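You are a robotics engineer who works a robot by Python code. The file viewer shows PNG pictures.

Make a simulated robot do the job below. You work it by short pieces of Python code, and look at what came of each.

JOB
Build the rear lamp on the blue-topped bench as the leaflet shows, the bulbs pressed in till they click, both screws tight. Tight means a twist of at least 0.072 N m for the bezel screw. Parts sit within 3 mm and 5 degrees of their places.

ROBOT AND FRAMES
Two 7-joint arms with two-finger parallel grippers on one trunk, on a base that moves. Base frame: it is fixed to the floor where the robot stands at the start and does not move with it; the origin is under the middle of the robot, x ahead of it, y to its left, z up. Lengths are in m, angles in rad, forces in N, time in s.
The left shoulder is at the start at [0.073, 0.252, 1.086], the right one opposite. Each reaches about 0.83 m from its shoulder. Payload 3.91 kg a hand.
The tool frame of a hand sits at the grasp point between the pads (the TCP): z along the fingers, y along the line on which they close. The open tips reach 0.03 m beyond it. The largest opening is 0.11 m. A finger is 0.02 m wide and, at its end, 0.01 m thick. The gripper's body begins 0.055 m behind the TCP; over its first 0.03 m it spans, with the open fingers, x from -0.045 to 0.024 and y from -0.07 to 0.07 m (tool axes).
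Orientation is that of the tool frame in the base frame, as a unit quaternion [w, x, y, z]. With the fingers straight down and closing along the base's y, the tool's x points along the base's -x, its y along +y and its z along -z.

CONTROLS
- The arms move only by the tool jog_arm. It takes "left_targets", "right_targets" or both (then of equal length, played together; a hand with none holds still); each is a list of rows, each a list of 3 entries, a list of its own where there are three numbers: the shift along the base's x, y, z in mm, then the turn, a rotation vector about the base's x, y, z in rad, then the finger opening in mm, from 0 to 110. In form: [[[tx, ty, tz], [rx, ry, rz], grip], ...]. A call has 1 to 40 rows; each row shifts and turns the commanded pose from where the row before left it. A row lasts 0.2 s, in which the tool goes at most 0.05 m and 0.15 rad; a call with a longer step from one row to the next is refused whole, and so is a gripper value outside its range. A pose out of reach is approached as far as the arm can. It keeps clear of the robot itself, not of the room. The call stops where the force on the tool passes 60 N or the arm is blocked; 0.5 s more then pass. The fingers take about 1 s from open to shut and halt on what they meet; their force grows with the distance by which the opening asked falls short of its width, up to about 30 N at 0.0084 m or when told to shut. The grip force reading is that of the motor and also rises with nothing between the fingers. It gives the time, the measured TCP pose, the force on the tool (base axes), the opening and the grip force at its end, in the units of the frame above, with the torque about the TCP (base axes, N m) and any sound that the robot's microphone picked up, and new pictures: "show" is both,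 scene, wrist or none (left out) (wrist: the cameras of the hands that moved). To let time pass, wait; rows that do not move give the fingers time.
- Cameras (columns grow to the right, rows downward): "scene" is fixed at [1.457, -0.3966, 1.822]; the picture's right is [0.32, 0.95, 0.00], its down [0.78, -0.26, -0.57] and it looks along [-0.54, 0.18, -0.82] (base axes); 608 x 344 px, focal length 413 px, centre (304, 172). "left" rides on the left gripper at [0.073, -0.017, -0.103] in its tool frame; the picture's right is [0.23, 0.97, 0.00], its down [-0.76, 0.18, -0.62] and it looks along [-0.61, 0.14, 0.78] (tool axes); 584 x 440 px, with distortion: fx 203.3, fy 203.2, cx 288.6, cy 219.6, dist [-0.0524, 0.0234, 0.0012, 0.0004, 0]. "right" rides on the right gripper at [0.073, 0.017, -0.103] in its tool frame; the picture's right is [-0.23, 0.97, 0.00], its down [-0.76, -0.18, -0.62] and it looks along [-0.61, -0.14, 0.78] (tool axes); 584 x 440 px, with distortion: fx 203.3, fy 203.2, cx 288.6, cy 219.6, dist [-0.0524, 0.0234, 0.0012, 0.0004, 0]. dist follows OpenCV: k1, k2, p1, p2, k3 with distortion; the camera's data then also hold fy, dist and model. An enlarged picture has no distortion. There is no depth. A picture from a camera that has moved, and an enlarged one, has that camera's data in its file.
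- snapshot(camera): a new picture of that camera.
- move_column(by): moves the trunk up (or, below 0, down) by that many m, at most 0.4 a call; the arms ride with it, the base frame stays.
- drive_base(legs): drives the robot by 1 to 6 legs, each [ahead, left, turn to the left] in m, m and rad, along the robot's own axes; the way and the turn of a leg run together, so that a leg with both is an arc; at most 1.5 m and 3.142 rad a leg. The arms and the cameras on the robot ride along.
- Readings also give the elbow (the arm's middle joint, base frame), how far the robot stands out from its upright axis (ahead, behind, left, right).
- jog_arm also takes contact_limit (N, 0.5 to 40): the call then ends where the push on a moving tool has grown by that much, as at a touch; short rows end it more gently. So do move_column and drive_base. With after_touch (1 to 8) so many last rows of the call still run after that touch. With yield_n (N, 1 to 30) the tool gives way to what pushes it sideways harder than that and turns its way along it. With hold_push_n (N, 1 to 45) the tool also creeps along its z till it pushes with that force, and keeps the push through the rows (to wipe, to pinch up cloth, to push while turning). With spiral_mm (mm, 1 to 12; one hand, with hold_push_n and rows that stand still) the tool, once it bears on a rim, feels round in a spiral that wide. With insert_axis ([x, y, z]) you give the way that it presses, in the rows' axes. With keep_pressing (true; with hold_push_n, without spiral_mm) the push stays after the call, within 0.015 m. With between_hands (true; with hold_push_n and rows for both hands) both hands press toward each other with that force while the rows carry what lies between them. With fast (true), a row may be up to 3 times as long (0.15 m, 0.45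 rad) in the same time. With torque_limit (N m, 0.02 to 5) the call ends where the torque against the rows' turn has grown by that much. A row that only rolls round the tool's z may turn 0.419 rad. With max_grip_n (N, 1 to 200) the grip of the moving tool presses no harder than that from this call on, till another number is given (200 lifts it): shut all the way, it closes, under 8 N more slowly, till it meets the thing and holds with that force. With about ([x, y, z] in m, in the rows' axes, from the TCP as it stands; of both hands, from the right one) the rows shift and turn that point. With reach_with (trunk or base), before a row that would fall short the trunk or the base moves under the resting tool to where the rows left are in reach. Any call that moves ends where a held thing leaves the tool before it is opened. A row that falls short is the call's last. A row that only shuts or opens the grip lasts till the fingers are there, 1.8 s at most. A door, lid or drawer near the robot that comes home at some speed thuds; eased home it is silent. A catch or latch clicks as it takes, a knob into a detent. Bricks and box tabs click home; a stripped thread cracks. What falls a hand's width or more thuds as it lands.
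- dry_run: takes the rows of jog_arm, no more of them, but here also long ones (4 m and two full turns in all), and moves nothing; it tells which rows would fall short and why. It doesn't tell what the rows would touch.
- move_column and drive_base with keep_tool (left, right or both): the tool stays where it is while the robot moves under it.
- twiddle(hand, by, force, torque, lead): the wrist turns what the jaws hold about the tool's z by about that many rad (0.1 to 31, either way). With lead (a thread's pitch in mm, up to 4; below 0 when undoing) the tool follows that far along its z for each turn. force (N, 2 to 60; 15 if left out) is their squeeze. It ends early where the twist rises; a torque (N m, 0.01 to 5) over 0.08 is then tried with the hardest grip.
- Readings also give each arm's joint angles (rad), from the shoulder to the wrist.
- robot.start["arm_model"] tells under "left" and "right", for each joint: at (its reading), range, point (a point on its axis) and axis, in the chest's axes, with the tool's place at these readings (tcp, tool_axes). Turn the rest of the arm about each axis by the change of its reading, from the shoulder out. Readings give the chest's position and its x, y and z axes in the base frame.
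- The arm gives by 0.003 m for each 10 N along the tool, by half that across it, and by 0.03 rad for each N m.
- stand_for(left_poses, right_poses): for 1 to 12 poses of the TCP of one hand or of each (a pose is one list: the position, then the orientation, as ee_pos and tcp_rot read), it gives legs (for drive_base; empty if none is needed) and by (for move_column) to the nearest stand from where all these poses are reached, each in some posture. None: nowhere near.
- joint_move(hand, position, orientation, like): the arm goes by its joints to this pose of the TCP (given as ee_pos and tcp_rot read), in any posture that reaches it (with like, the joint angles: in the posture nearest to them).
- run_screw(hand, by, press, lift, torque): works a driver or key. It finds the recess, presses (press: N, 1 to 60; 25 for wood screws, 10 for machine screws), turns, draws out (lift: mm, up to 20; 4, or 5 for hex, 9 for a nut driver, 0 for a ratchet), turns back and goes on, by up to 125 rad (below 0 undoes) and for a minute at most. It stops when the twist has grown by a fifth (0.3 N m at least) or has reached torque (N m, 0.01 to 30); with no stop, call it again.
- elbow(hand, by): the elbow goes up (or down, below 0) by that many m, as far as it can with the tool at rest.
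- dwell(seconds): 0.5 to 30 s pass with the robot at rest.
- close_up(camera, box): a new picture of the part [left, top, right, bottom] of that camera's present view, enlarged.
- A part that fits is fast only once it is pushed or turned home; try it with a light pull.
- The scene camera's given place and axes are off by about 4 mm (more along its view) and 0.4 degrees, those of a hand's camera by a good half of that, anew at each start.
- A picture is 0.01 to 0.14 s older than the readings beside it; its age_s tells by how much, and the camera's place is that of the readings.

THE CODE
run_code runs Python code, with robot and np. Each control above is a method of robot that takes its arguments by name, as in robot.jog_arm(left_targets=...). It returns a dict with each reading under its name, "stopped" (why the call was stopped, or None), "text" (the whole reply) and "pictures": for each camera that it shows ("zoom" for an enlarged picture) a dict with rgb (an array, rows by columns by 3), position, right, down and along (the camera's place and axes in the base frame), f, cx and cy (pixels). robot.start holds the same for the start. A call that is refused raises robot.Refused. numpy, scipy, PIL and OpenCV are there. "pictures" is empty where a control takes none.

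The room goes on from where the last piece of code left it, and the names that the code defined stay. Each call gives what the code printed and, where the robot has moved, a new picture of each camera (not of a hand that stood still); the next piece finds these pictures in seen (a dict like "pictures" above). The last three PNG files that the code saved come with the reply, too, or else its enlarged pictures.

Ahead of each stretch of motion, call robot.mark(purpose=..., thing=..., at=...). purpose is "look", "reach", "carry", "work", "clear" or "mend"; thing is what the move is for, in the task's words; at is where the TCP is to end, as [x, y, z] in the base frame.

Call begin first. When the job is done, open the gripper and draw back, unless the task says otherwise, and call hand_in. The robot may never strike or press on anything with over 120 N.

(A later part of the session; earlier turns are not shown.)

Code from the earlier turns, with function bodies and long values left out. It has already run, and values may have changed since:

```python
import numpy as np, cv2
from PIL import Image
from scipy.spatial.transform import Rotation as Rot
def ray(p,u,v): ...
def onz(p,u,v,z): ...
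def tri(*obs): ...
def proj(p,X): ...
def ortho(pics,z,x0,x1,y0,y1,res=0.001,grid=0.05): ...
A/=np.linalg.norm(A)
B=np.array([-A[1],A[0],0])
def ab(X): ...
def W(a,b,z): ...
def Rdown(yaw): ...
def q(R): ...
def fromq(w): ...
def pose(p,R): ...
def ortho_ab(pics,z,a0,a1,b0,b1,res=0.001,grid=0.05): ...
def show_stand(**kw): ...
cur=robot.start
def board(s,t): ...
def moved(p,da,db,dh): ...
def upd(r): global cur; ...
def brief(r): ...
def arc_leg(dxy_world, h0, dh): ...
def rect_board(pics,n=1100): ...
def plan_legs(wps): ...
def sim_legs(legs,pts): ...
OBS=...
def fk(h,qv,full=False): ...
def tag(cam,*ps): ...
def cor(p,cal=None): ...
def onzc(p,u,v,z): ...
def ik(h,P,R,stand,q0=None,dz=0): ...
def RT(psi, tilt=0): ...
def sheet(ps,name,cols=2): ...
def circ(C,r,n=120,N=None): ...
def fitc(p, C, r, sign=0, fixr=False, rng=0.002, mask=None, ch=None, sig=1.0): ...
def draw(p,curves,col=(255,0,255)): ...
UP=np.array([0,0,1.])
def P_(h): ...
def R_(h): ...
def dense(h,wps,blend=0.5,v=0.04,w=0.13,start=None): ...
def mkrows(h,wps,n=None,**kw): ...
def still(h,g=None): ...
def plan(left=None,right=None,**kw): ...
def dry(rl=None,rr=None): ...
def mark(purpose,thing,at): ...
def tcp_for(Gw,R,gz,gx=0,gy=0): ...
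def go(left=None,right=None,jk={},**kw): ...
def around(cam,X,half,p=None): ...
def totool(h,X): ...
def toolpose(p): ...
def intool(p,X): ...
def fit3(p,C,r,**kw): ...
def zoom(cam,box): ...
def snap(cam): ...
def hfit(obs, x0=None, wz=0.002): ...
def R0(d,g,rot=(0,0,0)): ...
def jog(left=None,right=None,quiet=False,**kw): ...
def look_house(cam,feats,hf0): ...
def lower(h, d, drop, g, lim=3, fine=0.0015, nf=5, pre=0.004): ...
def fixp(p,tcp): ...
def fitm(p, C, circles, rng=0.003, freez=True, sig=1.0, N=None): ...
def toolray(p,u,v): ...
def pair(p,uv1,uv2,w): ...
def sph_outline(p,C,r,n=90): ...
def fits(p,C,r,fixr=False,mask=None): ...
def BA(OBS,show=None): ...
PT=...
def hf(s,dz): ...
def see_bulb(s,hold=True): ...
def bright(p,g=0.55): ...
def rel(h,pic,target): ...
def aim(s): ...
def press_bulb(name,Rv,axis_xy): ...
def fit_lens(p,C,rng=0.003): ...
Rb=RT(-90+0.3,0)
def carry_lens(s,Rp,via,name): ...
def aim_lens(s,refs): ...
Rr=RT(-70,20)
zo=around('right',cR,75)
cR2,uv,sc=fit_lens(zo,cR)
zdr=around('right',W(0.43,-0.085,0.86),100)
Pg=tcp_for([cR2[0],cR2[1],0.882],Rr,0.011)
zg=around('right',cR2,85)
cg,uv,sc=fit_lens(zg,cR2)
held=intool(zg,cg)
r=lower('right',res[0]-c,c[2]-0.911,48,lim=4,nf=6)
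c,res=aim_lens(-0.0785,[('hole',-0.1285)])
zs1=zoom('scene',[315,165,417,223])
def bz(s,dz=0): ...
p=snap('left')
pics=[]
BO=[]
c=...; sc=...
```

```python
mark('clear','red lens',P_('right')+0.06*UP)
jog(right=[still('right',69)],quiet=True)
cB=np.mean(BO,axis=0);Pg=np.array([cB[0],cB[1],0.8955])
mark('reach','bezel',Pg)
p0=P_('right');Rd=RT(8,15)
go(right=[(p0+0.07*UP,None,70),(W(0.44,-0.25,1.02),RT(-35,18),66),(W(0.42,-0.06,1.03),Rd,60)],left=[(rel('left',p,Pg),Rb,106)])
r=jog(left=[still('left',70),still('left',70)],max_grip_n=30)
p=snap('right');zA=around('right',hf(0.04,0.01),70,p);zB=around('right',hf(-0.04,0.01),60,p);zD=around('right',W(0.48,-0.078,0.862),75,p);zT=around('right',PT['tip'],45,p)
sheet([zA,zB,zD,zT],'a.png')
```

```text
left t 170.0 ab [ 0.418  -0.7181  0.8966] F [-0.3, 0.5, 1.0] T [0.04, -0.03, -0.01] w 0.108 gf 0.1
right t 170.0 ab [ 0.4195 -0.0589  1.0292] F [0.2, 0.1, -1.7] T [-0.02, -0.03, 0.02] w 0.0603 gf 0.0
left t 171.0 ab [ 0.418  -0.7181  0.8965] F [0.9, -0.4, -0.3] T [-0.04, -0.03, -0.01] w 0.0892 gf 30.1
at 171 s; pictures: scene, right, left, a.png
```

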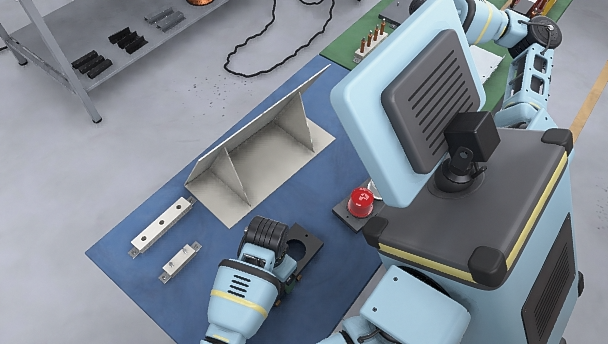

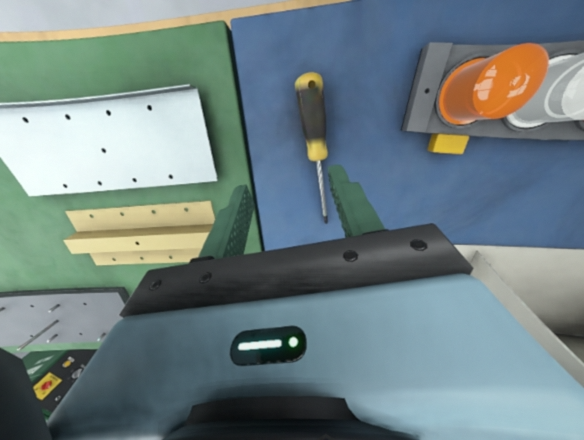

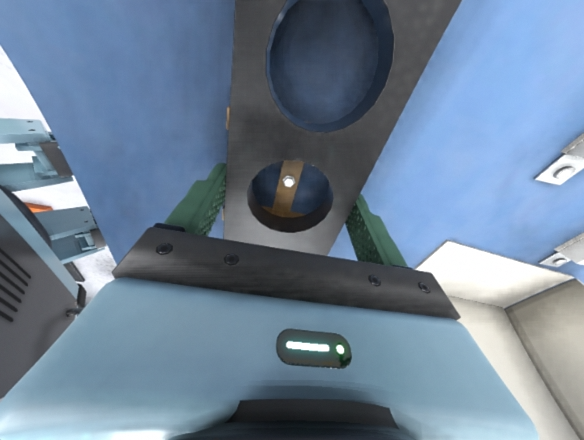

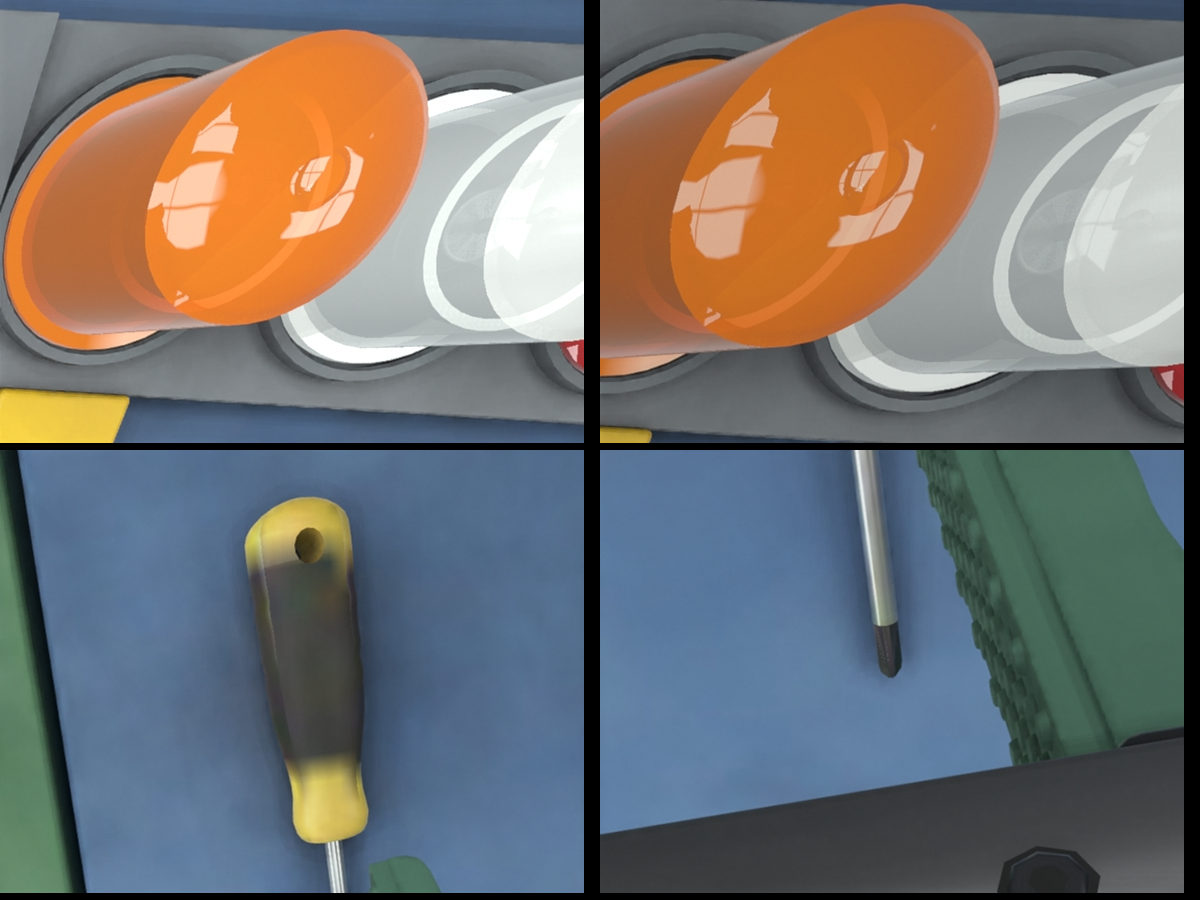

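```python
pT=p
p=snap('left');BH={}
for s,hw in ((-0.0785,110),(0,65)):
    z=around('left',bz(s),hw,p);c,rr_,uv,sc=fitc(z,bz(s),0.030,0,rng=0.003);BH[s]=intool(z,c);print(s,ab(c),rr_,sc,BH[s])
held=BH[0]
dv=BH[0]-BH[-0.0785];yaw_in=np.arctan2(dv[1],-dv[0]);print(np.degrees(yaw_in))
axd=hf(1,0)-hf(0,0)
Rp=RT(-90-7.9,0);print('axis check',np.degrees(np.arctan2(np.cross(Rp.apply(dv),axd)[2],Rp.apply(dv)@axd)))
Rp=Rot.from_rotvec([0,0,np.arctan2(np.cross(Rp.apply(dv),axd)[2],Rp.apply(dv)@axd)*0.5])*Rp
S=hf(0,0);Pt=np.array([S[0],S[1],0.946])-Rp.apply(held)
mark('carry','bezel',Pt-0.06*UP)
p0=P_('left')
go(left=[(p0+0.075*UP,None),(np.array([Pt[0],Pt[1],p0[2]+0.08]),Rp),(Pt,Rp)],v=0.035)
def aim_bezel():
    p=snap('left');P,R=toolpose(p);pics=[];out={}
    for s,hw in ((-0.0785,110),(0,65)):
        C=P+R.apply(BH[s]);z=around('left',C,hw,p);c,rr_,uv,sc=fitc(z,C,0.030,0,rng=0.001)
        print('bezel',s,ab(c),round(rr_,4),intool(z,c));out[s]=(z,c)
        pics.append(draw(z,[circ(c,0.03),circ(c-0.02*UP,0.03),circ(hf(s,0.0465),0.029),circ(hf(s,0.0535),0.005)]))
    sheet(pics+[out[-0.0785][0],out[0][0]],'a.png');return out
out=aim_bezel()
pr=snap('right');zA=around('right',hf(0.09,0.05),85,pr);Image.fromarray(zA['rgb']).save('b.png')
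```

```text
-0.0785 [ 0.4179 -0.7949  0.881 ] 0.02977438587932062 5.312701638705412 [0.0775 0.0006 0.0148]
0 [ 0.4177 -0.7163  0.881 ] 0.029901728386383598 7.528166476630292 [-0.0011  0.0003  0.015 ]
-0.21478121976171918
axis check 0.21155956723748745
left t 174.4 ab [ 0.4833 -0.3488  0.9605] F [0.4, -0.3, -2.4] T [-0.01, 0.02, -0.01] w 0.0892 gf 29.4
bezel -0.0785 [ 0.4724 -0.4253  0.945 ] 0.0295 [0.0775 0.0003 0.0148]
bezel 0 [ 0.4826 -0.3475  0.9448] 0.0299 [-0.001   0.0003  0.015 ]
at 174 s; pictures: scene, left, a.png, b.png
```

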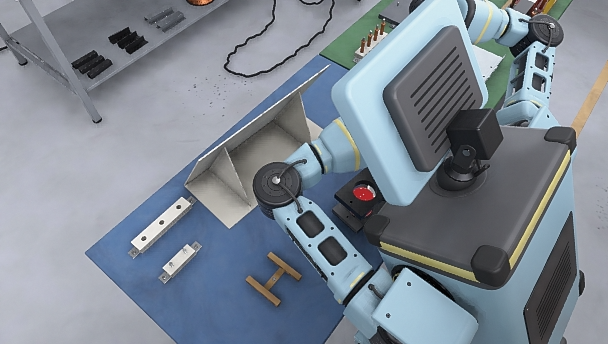

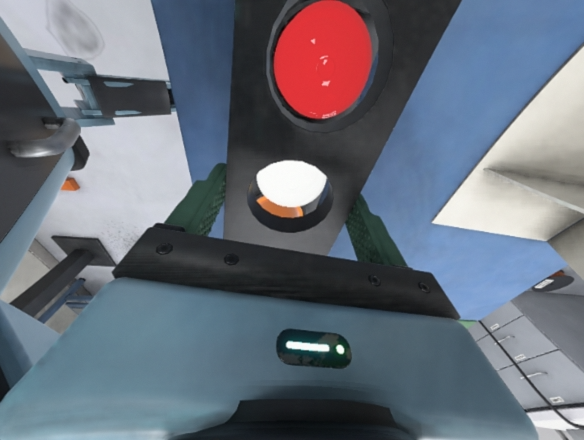

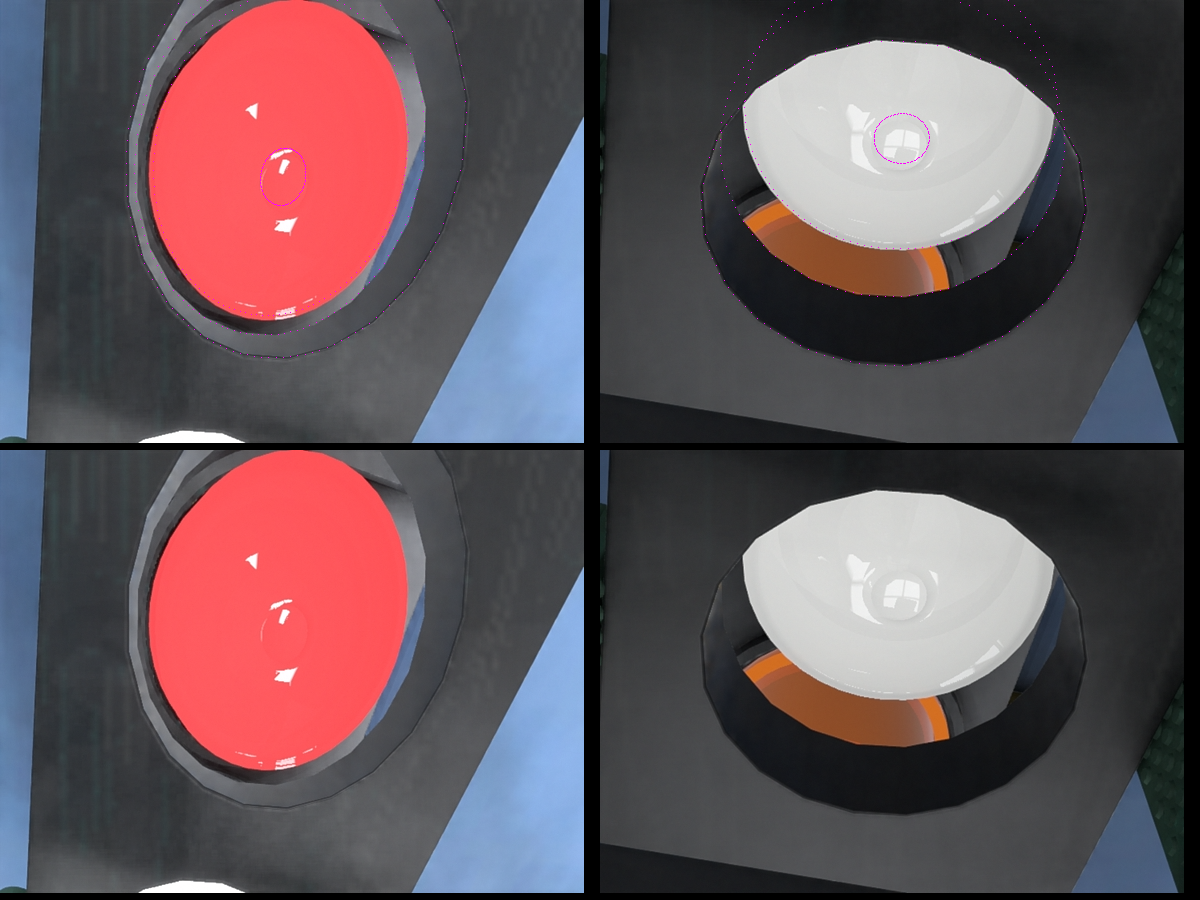

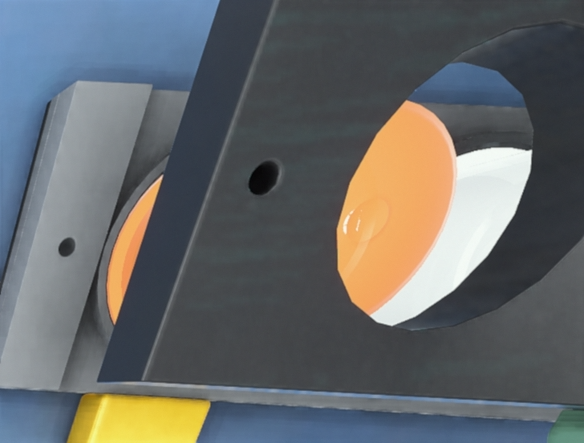

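```python
def lens_in(out):
    res={}
    for s in out:
        z,c=out[s];cl,uv,sc=fitm(z,hf(s,0.0465),[(0,0.029,0)],freez=False,rng=0.002);print('lens',s,ab(cl),round(sc,1),'lens-bezel',(ab(cl)-ab(c))[:2]);res[s]=cl-c
    return res
dl=lens_in(out)
zb_top=out[0][1][2]
h_h=onzc(zA,67,246.5,0.8648);h_b=onzc(zA,263.5,177.5,zb_top);print(ab(h_h),ab(h_b),(ab(h_h)-ab(h_b))[:2])
for nm,uv,z in [('bz near corner',(143,381),zb_top),('bz near corner bottom',(98,381),zb_top-0.02)]: print(nm,ab(onzc(zA,*uv,z)))
```

```text
lens -0.0785 [ 0.4699 -0.4249  0.911 ] 9.5 lens-bezel [-0.0025  0.0004]
lens 0 [ 0.4814 -0.348   0.911 ] 6.6 lens-bezel [-0.0012 -0.0005]
[ 0.4994 -0.2218  0.8648] [ 0.4999 -0.2221  0.9448] [-0.0006  0.0003]
bz near corner [ 0.4567 -0.2048  0.9448]
bz near corner bottom [ 0.457  -0.2051  0.9248]
at 174 s; pictures: none, as the robot has not moved
```

```python
rows=[R0(-0.0015*A-0.003*UP,70,(0,0,-0.006))]+[R0(-0.004*UP,70)]*2+[R0(-0.005*UP,70)]*9+[R0(-0.0015*UP,70)]*6
r=jog(left=rows,contact_limit=6)
out=aim_bezel()
pr=snap('right');zA=around('right',hf(0.11,0.02),70,pr)
zs1=zoom('scene',[315,165,417,223]);sheet([zA,zs1],'b.png')
```

```text
left t 178.4 ab [ 0.4819 -0.3488  0.8993] F [0.1, -0.2, 0.2] T [0.07, -0.04, 0.01] w 0.0892 gf 30.3
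   >> ["stopped in row 18 (left hand): the force on the tool changed by as much as was asked; the commanded pose now lies on the row's line, as far along as the tool got"] 
bezel -0.0785 [ 0.4686 -0.4252  0.8846] 0.0324 [0.0778 0.0011 0.0148]
bezel 0 [ 0.4805 -0.3478  0.8846] 0.0295 [-0.0005  0.0002  0.015 ]
at 178 s; pictures: scene, left, a.png, b.png
```

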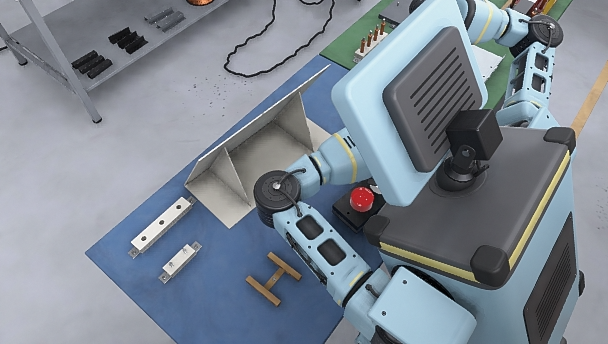

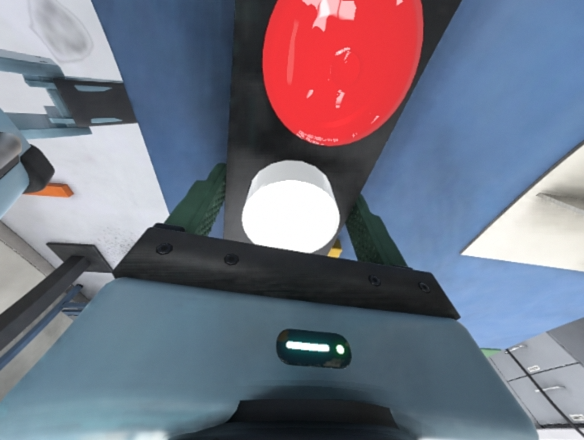

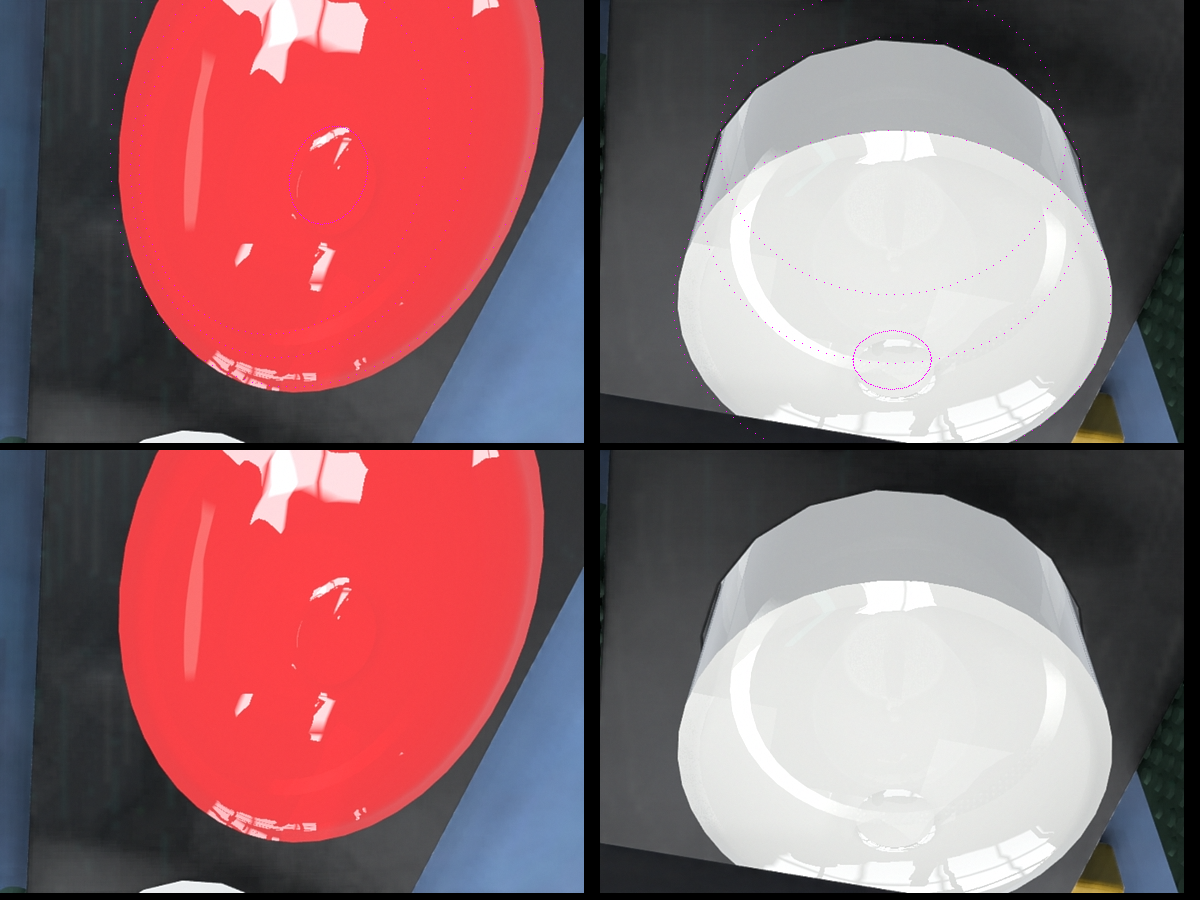

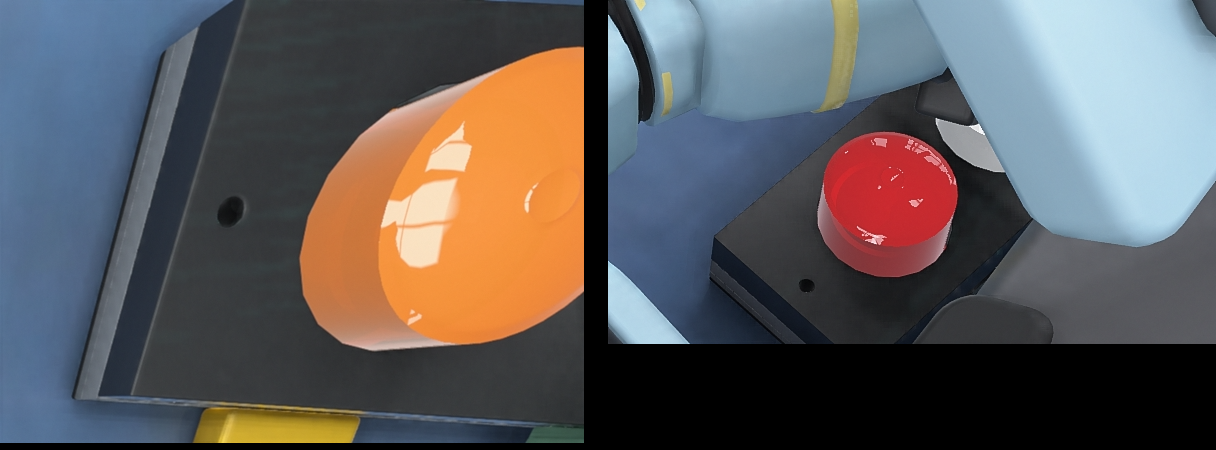

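```python
for dz in (0.0195,0.020,0.021):
    print(dz,'plug end',(ab(onzc(zA,231,211.5,0.8648+dz))-ab(h_h))[:2],'far end',(ab(onzc(zs1,199,285.5,0.8648+dz))-ab(onzc(zs1,195,308.5,0.8648)))[:2])
print('corner',ab(onzc(zA,131,397,0.8848)),ab(onzc(zA,100,397,0.8648)))
zc1=around('right',hf(0.14,0.005)-0.045*A,25,pr);zc2=around('right',hf(0.14,0.005)+0.045*A,25,pr);zc3=zoom('scene',[326,200,366,223]);zc4=zoom('scene',[340,213,380,236])
sheet([bright(z,0.6) for z in (zc1,zc2,zc3,zc4)],'a.png')
```

```text
0.0195 plug end [ 0.0005 -0.0005] far end [-0.0005  0.0006]
0.02 plug end [ 0.0004 -0.0002] far end [-0.0004  0.0003]
0.021 plug end [0.0003 0.0004] far end [-0.0001 -0.0002]
corner [ 0.4564 -0.2039  0.8848] [ 0.4565 -0.2047  0.8648]
at 178 s; pictures: a.png
```

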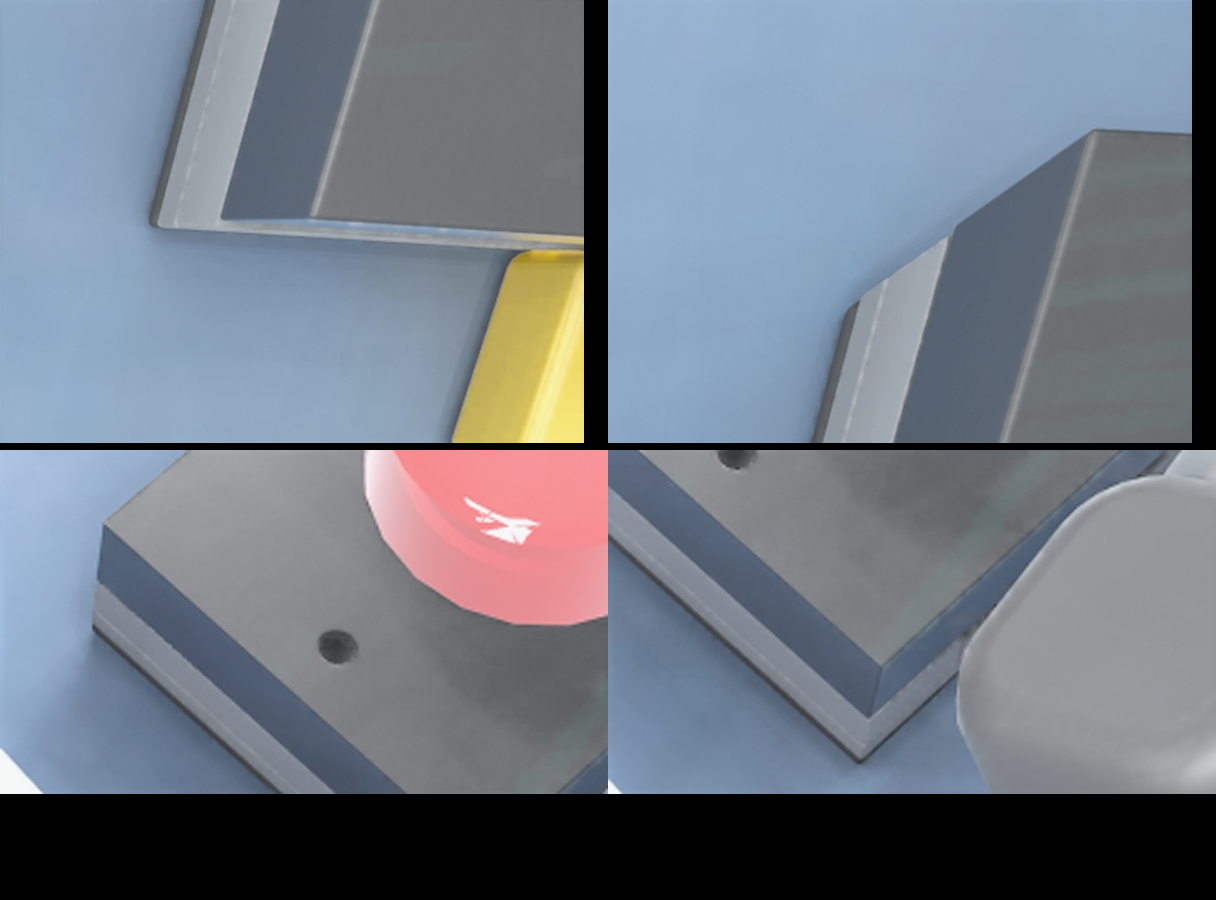

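```python
print(ab(tri(*[(cor(p),u,v) for p,u,v in OBS['screwA']])[0]),ab(tri(*[(cor(p),u,v) for p,u,v in OBS['screwB']])[0]))
mark('clear','bezel',P_('left')+0.07*UP)
jog(left=[still('left',104)],quiet=True)
Rs=RT(-90,0);SB=W(0.2104,-0.8082,0.8812)
Pg=tcp_for(SB-0.002*UP,Rs,0.0245)
mark('reach','bezel screw',Pg)
p0=P_('left')
go(left=[(p0+0.075*UP,None,104),(W(0.37,-0.67,0.985),Rs,50),(W(0.24,-0.795,0.96),Rs,28),(Pg+0.024*UP,Rs,26)])
p=snap('left');z1=around('left',SB,36,p);z2=around('left',W(0.2104,-0.8515,0.8812),36,p)
HEAD=[(0,0.0034,0),(-0.0012,0.0047,0)]
sheet([draw(z1,[circ(SB,0.0034),circ(SB-0.0012*UP,0.0047),circ(SB-0.014*UP,0.003)]),z2],'a.png')
```

```text
[ 0.2104 -0.8511  0.8814] [ 0.2103 -0.8072  0.8809]
left t 183.1 ab [ 0.2126 -0.8099  0.9263] F [-0.8, 0.0, -0.1] T [0.02, 0.03, 0.02] w 0.0259 gf 0.0
at 183 s; pictures: scene, left, a.png
```

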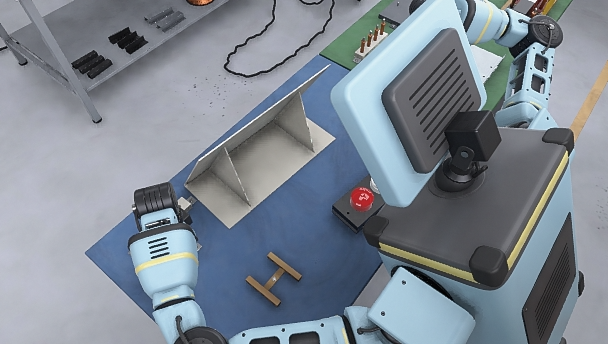

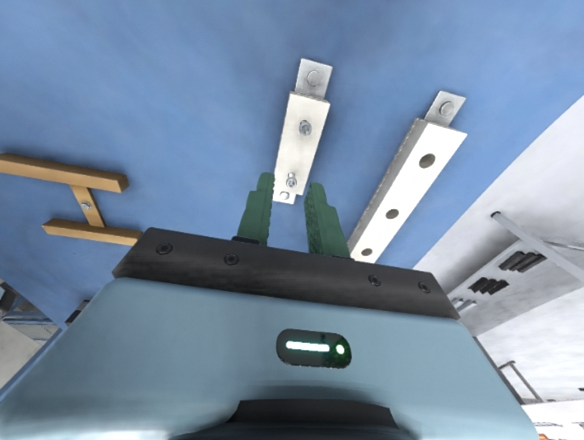

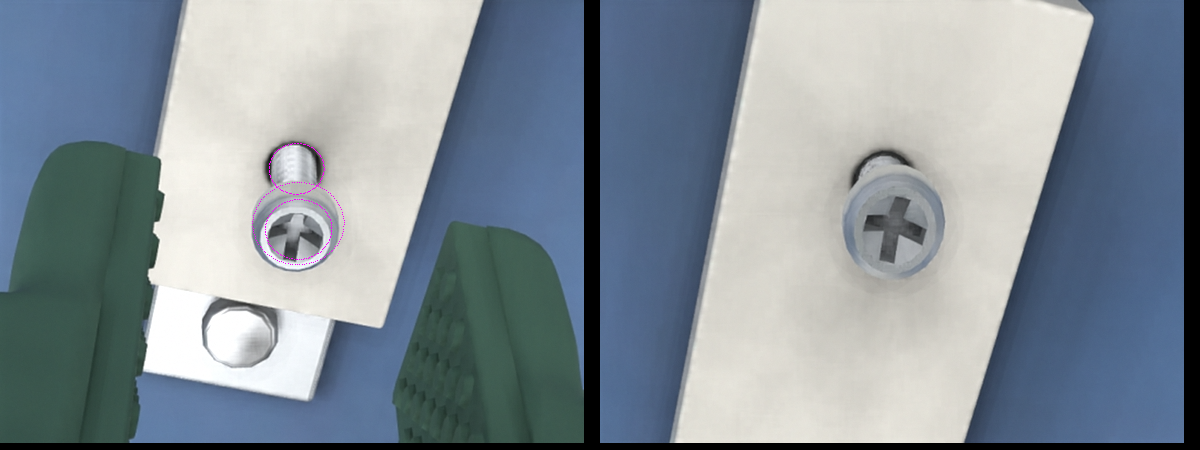

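```python
OBS['screwB'].append((z1,294,238));OBS['screwA'].append((z2,294,231))
print(ab(tri(*[(cor(p),u,v) for p,u,v in OBS['screwA']])[0]),ab(tri(*[(cor(p),u,v) for p,u,v in OBS['screwB']])[0]))
SB=onzc(z1,294,238,0.8818);SA=onzc(z2,294,231,0.8818);print(ab(SB),ab(SA))
Pg=tcp_for(SB-0.002*UP,Rs,0.0238)
go(left=[(rel('left',z1,Pg),Rs,20)],v=0.016)
r=jog(left=[still('left',0),still('left',0)],max_grip_n=14)
assert 0.005<r['left_gripper_width']<0.011
zg=around('left',SB,36)
mark('carry','bezel screw',hf(0.1285,0.055))
r=go(left=[(P_('left')+0.045*UP,None)],v=0.02)
zh=around('left',P_('left')+R_('left').apply([0,0,0.035]),36)
sheet([zg,zh],'a.png')
```

```text
[ 0.2105 -0.8511  0.8814] [ 0.2104 -0.8071  0.8808]
[ 0.2107 -0.8075  0.8818] [ 0.2107 -0.8512  0.8818]
left t 184.4 ab [ 0.2114 -0.8056  0.9047] F [0.2, 0.0, 0.1] T [0.0, 0.02, -0.01] w 0.0197 gf 0.0
left t 185.8 ab [ 0.2114 -0.8056  0.9047] F [-0.6, 0.6, -0.3] T [-0.02, -0.01, -0.01] w 0.0079 gf 20.3
left t 187.0 ab [ 0.2099 -0.8053  0.9484] F [0.5, -0.6, 0.2] T [0.02, 0.03, 0.04] w 0.0079 gf 20.3
at 187 s; pictures: scene, left, a.png
```

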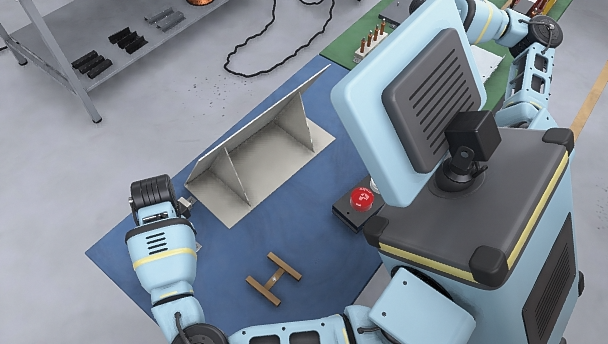

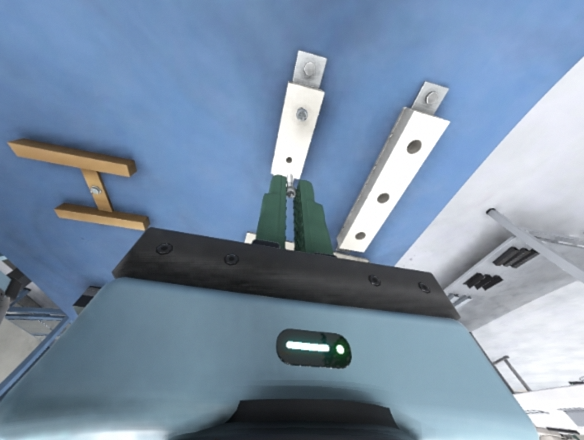

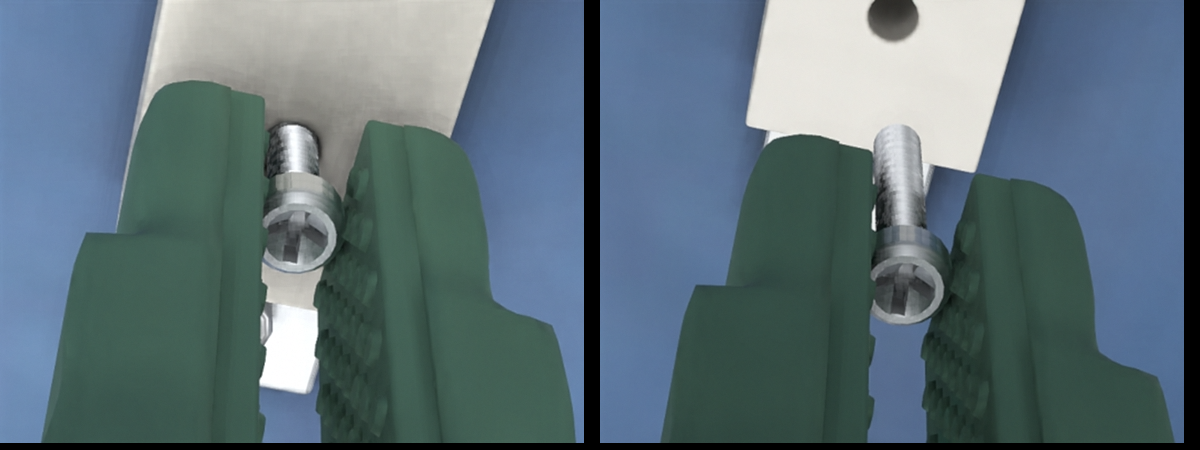

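```python
o,d=toolray(zh,306,290);hd=o+d*(0.0225-o[2])/d[2];print('head',hd,'by y=0',o+d*(0-o[1])/d[1])
o,d=toolray(zh,297,145);tp=o+d*(hd[0]-o[0])/d[0];print('tip',tp,'by y=0',o+d*(0-o[1])/d[1])
H1=hf(0.1285,0.0203);H2=hf(-0.1285,0.0203);print(ab(H1),ab(H2))
print(ab(list(cur['robot x, y, heading'][:2])+[0]),cur['chest position'])
for st in [(0.82,-0.38,np.pi),(0.82,-0.35,np.pi),(0.84,-0.36,np.pi)]:
    print(st)
    for h,p,ps,ti in [('left',(0.4987,-0.221,0.95),-90,0),('left',(0.4987,-0.221,1.09),0,0),('left',(0.4633,-0.4757,1.09),0,0),('left',(0.21,-0.851,0.905),-90,0),('right',(0.455,-0.082,0.88),8,15),('right',(0.455,-0.082,0.97),8,15)]:
        x,e,el=ik(h,W(*p),RT(ps,ti),st);print(h,p,ps,ti,np.round(x,2),round(e,4),np.round(el,2))
```

```text
head [0.0005 0.0004 0.0225] by y=0 [0.0021 0.     0.0197]
tip [ 0.0005 -0.0003  0.0513] by y=0 [-0.0007  0.      0.0538]
[ 0.4987 -0.2211  0.8848] [ 0.4633 -0.4757  0.8848]
[ 0.7793 -0.4496  0.    ] [1.2123, 0.0423, 1.0917]
(0.82, -0.38, 3.141592653589793)
left (0.4987, -0.221, 0.95) -90 0 [ 2.26 -0.24 -1.52  1.64  1.72 -1.57  0.31] 0.0 [ 0.43 -0.52  1.14]
left (0.4987, -0.221, 1.09) 0 0 [ 2.6  -0.24 -1.4   1.46  2.04 -1.66  1.76] 0.0 [ 0.47 -0.53  1.24]
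left (0.4633, -0.4757, 1.09) 0 0 [ 2.52  0.54 -1.36  2.08  2.1  -1.74  1.63] 0.0 [ 0.47 -0.78  1.21]
left (0.21, -0.851, 0.905) -90 0 [ 2.15  0.92 -1.62  1.1   1.6  -1.57 -1.39] 0.0 [ 0.52 -0.88  1.09]
right (0.455, -0.082, 0.88) 8 15 [ 2.06  1.16 -1.59  2.22 -1.42  1.69 -2.21] 0.0 [0.58 0.16 1.08]
right (0.455, -0.082, 0.97) 8 15 [ 2.18  1.14 -1.42  2.19 -1.2   1.88 -2.16] 0.0 [0.58 0.16 1.1 ]
(0.82, -0.35, 3.141592653589793)
left (0.4987, -0.221, 0.95) -90 0 [ 2.25 -0.16 -1.52  1.75  1.72 -1.58  0.34] 0.0 [ 0.42 -0.52  1.13]
left (0.4987, -0.221, 1.09) 0 0 [ 2.59 -0.15 -1.4   1.58  2.05 -1.65  1.79] 0.0 [ 0.46 -0.52  1.24]
left (0.4633, -0.4757, 1.09) 0 0 [ 2.52  0.63 -1.35  2.13  2.1  -1.77  1.59] 0.0 [ 0.48 -0.77  1.21]
left (0.21, -0.851, 0.905) -90 0 [ 2.14  0.92 -1.61  1.01  1.6  -1.57 -1.48] 0.0 [ 0.52 -0.85  1.09]
right (0.455, -0.082, 0.88) 8 15 [ 2.05  1.07 -1.58  2.22 -1.41  1.68 -2.12] 0.0 [0.56 0.18 1.07]
right (0.455, -0.082, 0.97) 8 15 [ 2.17  1.06 -1.41  2.2  -1.19  1.85 -2.07] 0.0 [0.55 0.18 1.1 ]
(0.84, -0.36, 3.141592653589793)
left (0.4987, -0.221, 0.95) -90 0 [ 2.25 -0.17 -1.52  1.66  1.71 -1.58  0.27] 0.0 [ 0.44 -0.52  1.13]
left (0.4987, -0.221, 1.09) 0 0 [ 2.58 -0.17 -1.41  1.49  2.03 -1.67  1.73] 0.0 [ 0.48 -0.53  1.24]
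left (0.4633, -0.4757, 1.09) 0 0 [ 2.5   0.59 -1.37  2.05  2.07 -1.77  1.55] 0.0 [ 0.5  -0.77  1.2 ]
left (0.21, -0.851, 0.905) -90 0 [ 2.15  0.83 -1.63  0.89  1.61 -1.57 -1.51] 0.0 [ 0.52 -0.84  1.09]
right (0.455, -0.082, 0.88) 8 15 [ 2.05  1.06 -1.58  2.15 -1.41  1.69 -2.19] 0.0 [0.58 0.17 1.08]
right (0.455, -0.082, 0.97) 8 15 [ 2.17  1.05 -1.42  2.13 -1.21  1.87 -2.14] 0.0 [0.57 0.17 1.1 ]
at 187 s; pictures: none, as the robot has not moved
```

```python
tipS=np.array([0.0005,0,0.0515]);Rp=RT(-90,0)
Pt=H1+0.005*UP-Rp.apply(tipS)
mark('carry','bezel screw',Pt-0.02*UP)
go(left=[(W(0.27,-0.77,0.985),None),(W(0.385,-0.60,0.995),None)])
legs=plan_legs([(0.825,-0.35,np.pi)]);print(legs)
r=upd(robot.drive_base(legs=legs,keep_tool='right'));brief(r)
go(left=[(np.array([Pt[0],Pt[1],0.995])-0.01*B,Rp),(Pt,Rp)])
def aim_screw(H):
    p=snap('left');P,R=toolpose(p);T=P+R.apply(tipS);z=around('left',T,30,p)
    c,uv,sc=fitm(z,H,[(0,0.0033,1)],freez=False,rng=0.003)
    print('tip',ab(T),'hole',ab(c),round(sc,1))
    sheet([draw(bright(z,0.6),[circ(T,0.0024),circ(c,0.0033)]),bright(z,0.6)],'a.png');return z,T,c
z,T,c=aim_screw(H1)
pr=snap('right');zA=around('right',H1+0.01*UP,36,pr);Image.fromarray(bright(zA,0.7)['rgb']).save('b.png')
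```

```text
left t 189.3 ab [ 0.3848 -0.5999  0.9958] F [-1.2, 0.1, 0.0] T [0.01, 0.01, 0.01] w 0.0079 gf 20.7
[[-0.04604006595360339, -0.09944499435876737, -0.005940105544016916]]
t 192.2 stopped None base [1.2466, 0.1771, -2.575] ab [ 0.8248 -0.3552] chest [1.1989, 0.1528, 1.1]
left pos [ 0.9912 -0.1566  0.994 ] ab [ 0.4302 -0.4996  0.994 ] rot [0.001, 0.875, -0.484, -0.003] F [0.4, 0.1, -0.3] w 0.0079 gf 20.7
right pos [0.7459 0.2089 1.0304] ab [ 0.4195 -0.0596  1.0304] rot [-0.046, 0.929, 0.345, 0.123] F [0.0, -0.4, -0.2] w 0.0603 gf 0.1
left t 194.6 ab [ 0.4969 -0.2201  0.9429] F [-0.3, 0.0, 0.6] T [-0.05, 0.02, -0.01] w 0.0079 gf 20.7
tip [ 0.4969 -0.2212  0.8914] hole [ 0.4986 -0.2207  0.8848] 2.4
at 195 s; pictures: scene, left, a.png, b.png
```

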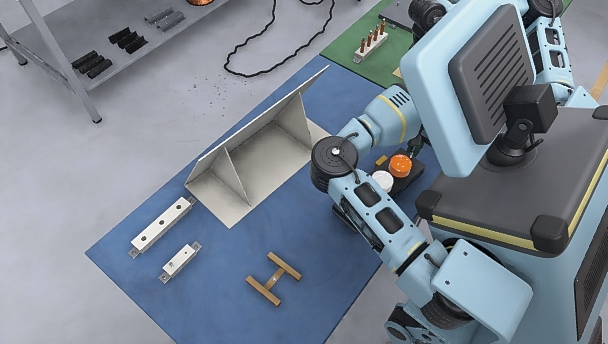

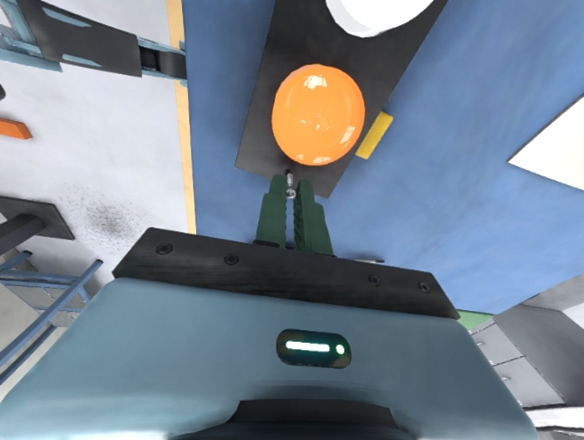

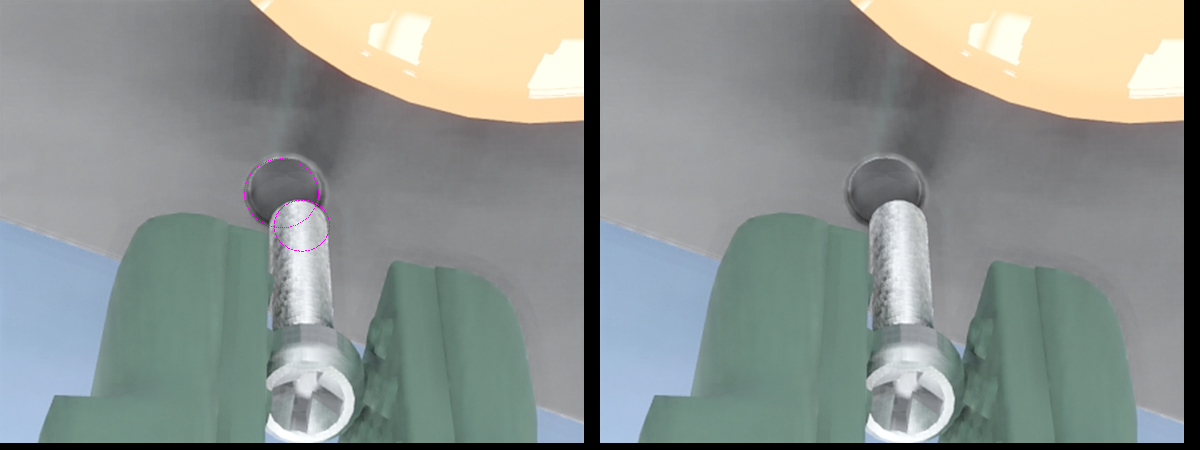

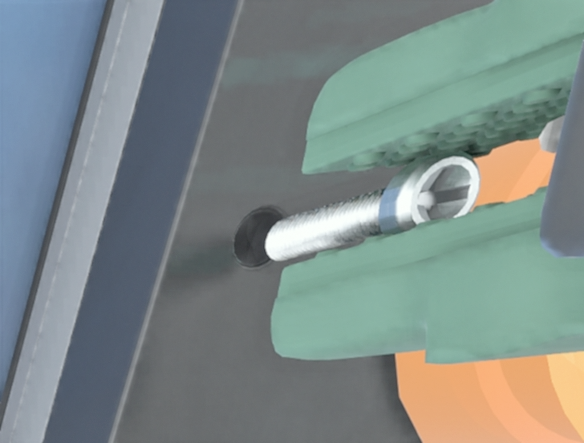

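```python
Hh,e1=tri((cor(z),286,191),(cor(zA),260,237));Tt,e2=tri((cor(z),299.5,226),(cor(zA),282,238))
print(ab(Hh),ab(Tt),e1,e2,(ab(Hh)-ab(Tt)))
d=Hh-Tt;gap=-d[2];d[2]=0
assert np.linalg.norm(d)<0.003
rows=[R0(d-0.001*UP,0),R0(-0.002*UP,0)]+[R0(-0.002*UP,0)]*3+[R0(-0.004*UP,0)]*3+[R0(-0.0015*UP,0)]*5
r=jog(left=rows,contact_limit=3)
pr=snap('right');zA=around('right',H1+0.01*UP,36,pr);z=around('left',H1+0.005*UP,30)
sheet([bright(z,0.7),bright(zA,0.7)],'a.png')
```

```text
[ 0.4983 -0.2215  0.8858] [ 0.4971 -0.2211  0.8914] [0.0, 0.0] [0.0001, 0.0001] [ 0.0012 -0.0004 -0.0056]
left t 197.6 ab [ 0.4987 -0.2212  0.9182] F [-0.5, -0.5, 0.1] T [0.03, 0.04, -0.01] w 0.0079 gf 21.1
   >> ["stopped in row 13 (left hand): the force on the tool changed by as much as was asked; the commanded pose now lies on the row's line, as far along as the tool got"]
at 198 s; pictures: scene, left, a.png
```

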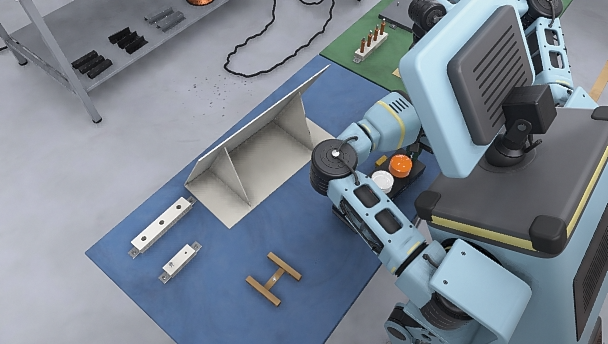

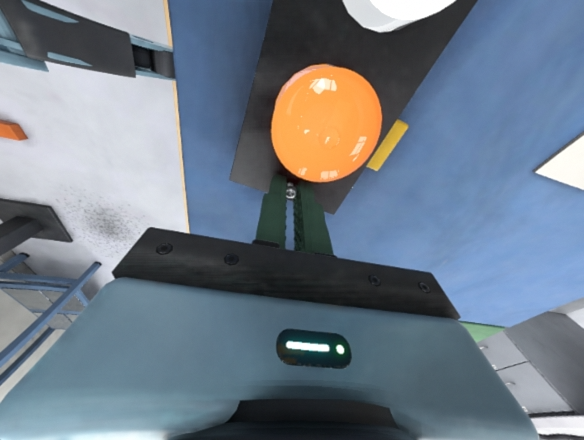

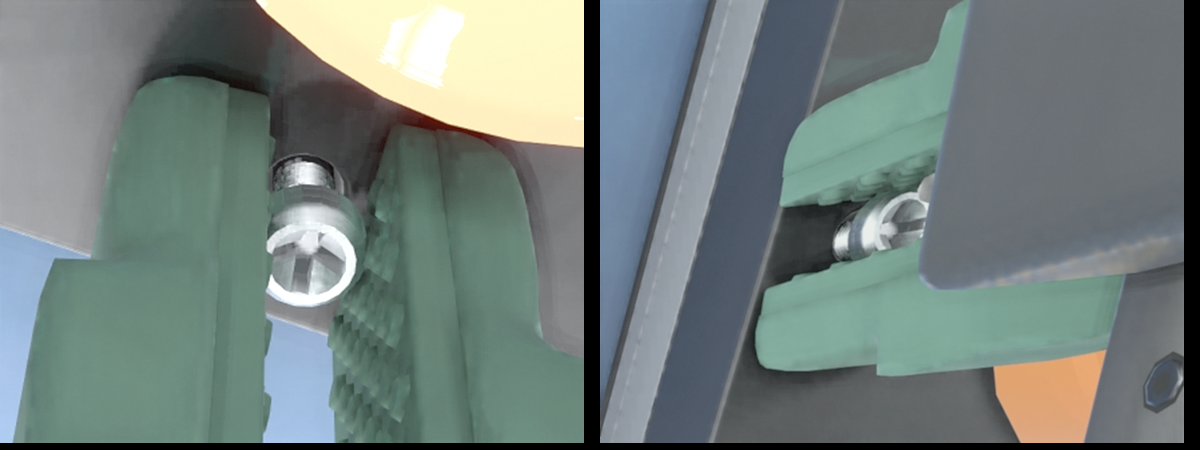

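```python
mark('clear','bezel screw',P_('left')+0.06*UP)
jog(left=[still('left',18)],quiet=True)
SA=W(0.2106,-0.8511,0.8818);Pg=tcp_for(SA-0.002*UP,Rs,0.0238)
mark('reach','bezel screw',Pg)
p0=P_('left')
go(left=[(p0+0.06*UP,None,20),(W(0.38,-0.66,0.985),Rs,24),(W(0.24,-0.835,0.96),Rs,26),(Pg+0.024*UP,Rs,26)])
p=snap('left');z1=around('left',SA,36,p)
c,uv,sc=fitm(z1,SA,[(0,0.0029,1),(0,0.0037,0)],freez=False,rng=0.003);print(ab(c),uv,sc)
pr=snap('right');zA=around('right',H1+0.005*UP,30,pr)
sheet([draw(z1,[circ(c,0.0029),circ(c,0.0037)]),bright(zA,0.7)],'a.png')
```

```text
left t 202.6 ab [ 0.2124 -0.8503  0.927 ] F [0.2, -0.4, -0.1] T [0.0, 0.02, 0.02] w 0.0252 gf 0.1
[ 0.2103 -0.8508  0.8818] [297.8399 227.9549] 14.08846662978874
at 203 s; pictures: scene, left, a.png
```

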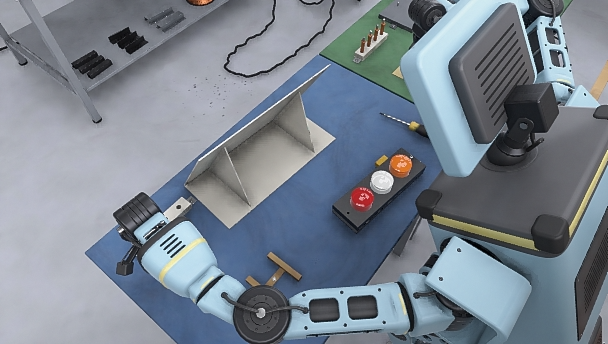

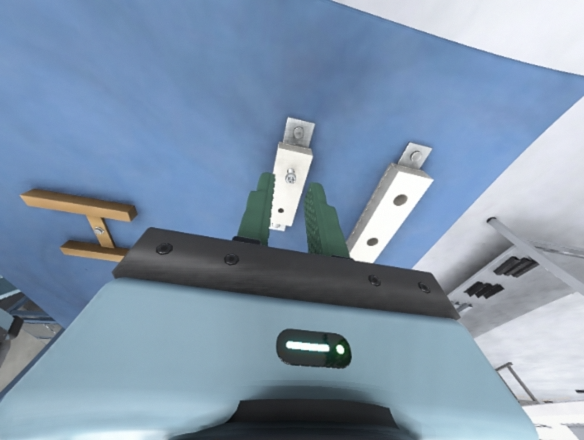

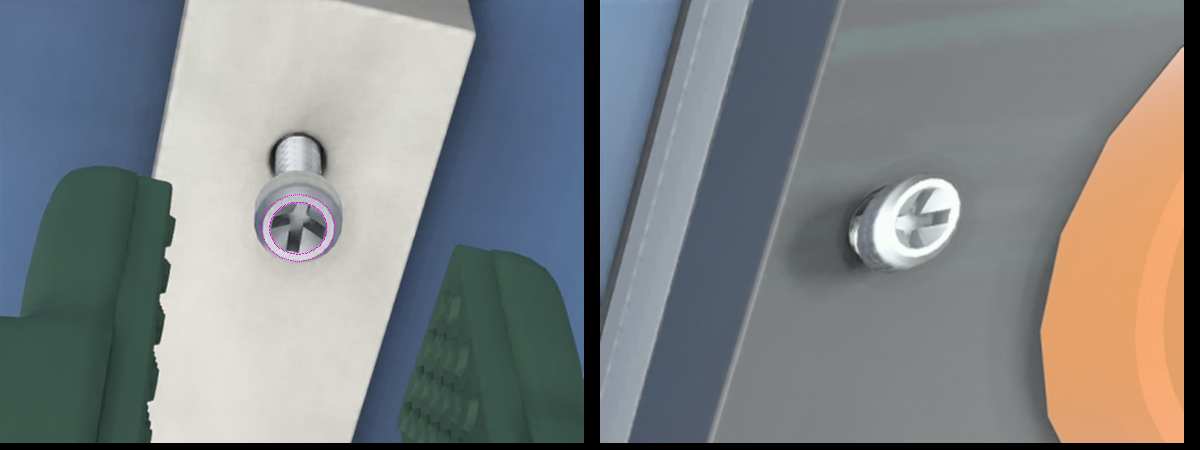

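```python
zS1r=zA;zS1s=zoom('scene',[392,143,432,166]);zH2s=zoom('scene',[332,200,372,223])
Pg=tcp_for(c-0.002*UP,Rs,0.0238)
go(left=[(rel('left',z1,Pg),Rs,20)],v=0.016)
r=jog(left=[still('left',0),still('left',0)],max_grip_n=14)
assert 0.005<r['left_gripper_width']<0.011
zg=around('left',c,36);cg,uv,sc=fitm(zg,c,[(0,0.0029,1),(0,0.0037,0)],freez=False,rng=0.002);hd=intool(zg,cg);print('head',hd,sc)
tipS=hd+[0,0,0.029];tipS[1]=-0.0002
Pt=H2+0.005*UP-Rp.apply(tipS)
mark('carry','bezel screw',Pt-0.024*UP)
p0=P_('left')
go(left=[(p0+0.055*UP,None),(W(0.30,-0.76,0.975),Rp),(np.array([Pt[0],Pt[1],0.972])-0.01*B,Rp),(Pt,Rp)])
z,T,c=aim_screw(H2)
zs2=zoom('scene',[332,196,372,219])
sheet([zS1s,zH2s,zs2,zg],'b.png')
```

```text
left t 203.7 ab [ 0.2095 -0.852   0.9029] F [-0.2, 0.2, -0.6] T [-0.01, 0.01, 0.0] w 0.0207 gf 0.0
left t 205.3 ab [ 0.2096 -0.8518  0.9032] F [0.0, -0.9, 0.9] T [0.04, -0.02, -0.02] w 0.0081 gf 18.1
head [0.0003 0.0001 0.0216] 10.46891887796581
left t 208.7 ab [ 0.4642 -0.4735  0.9396] F [-1.0, -0.3, -1.1] T [-0.01, 0.01, 0.02] w 0.0081 gf 18.5
tip [ 0.4641 -0.4743  0.8898] hole [ 0.4619 -0.4746  0.8848] 3.0
at 209 s; pictures: scene, left, a.png, b.png
```

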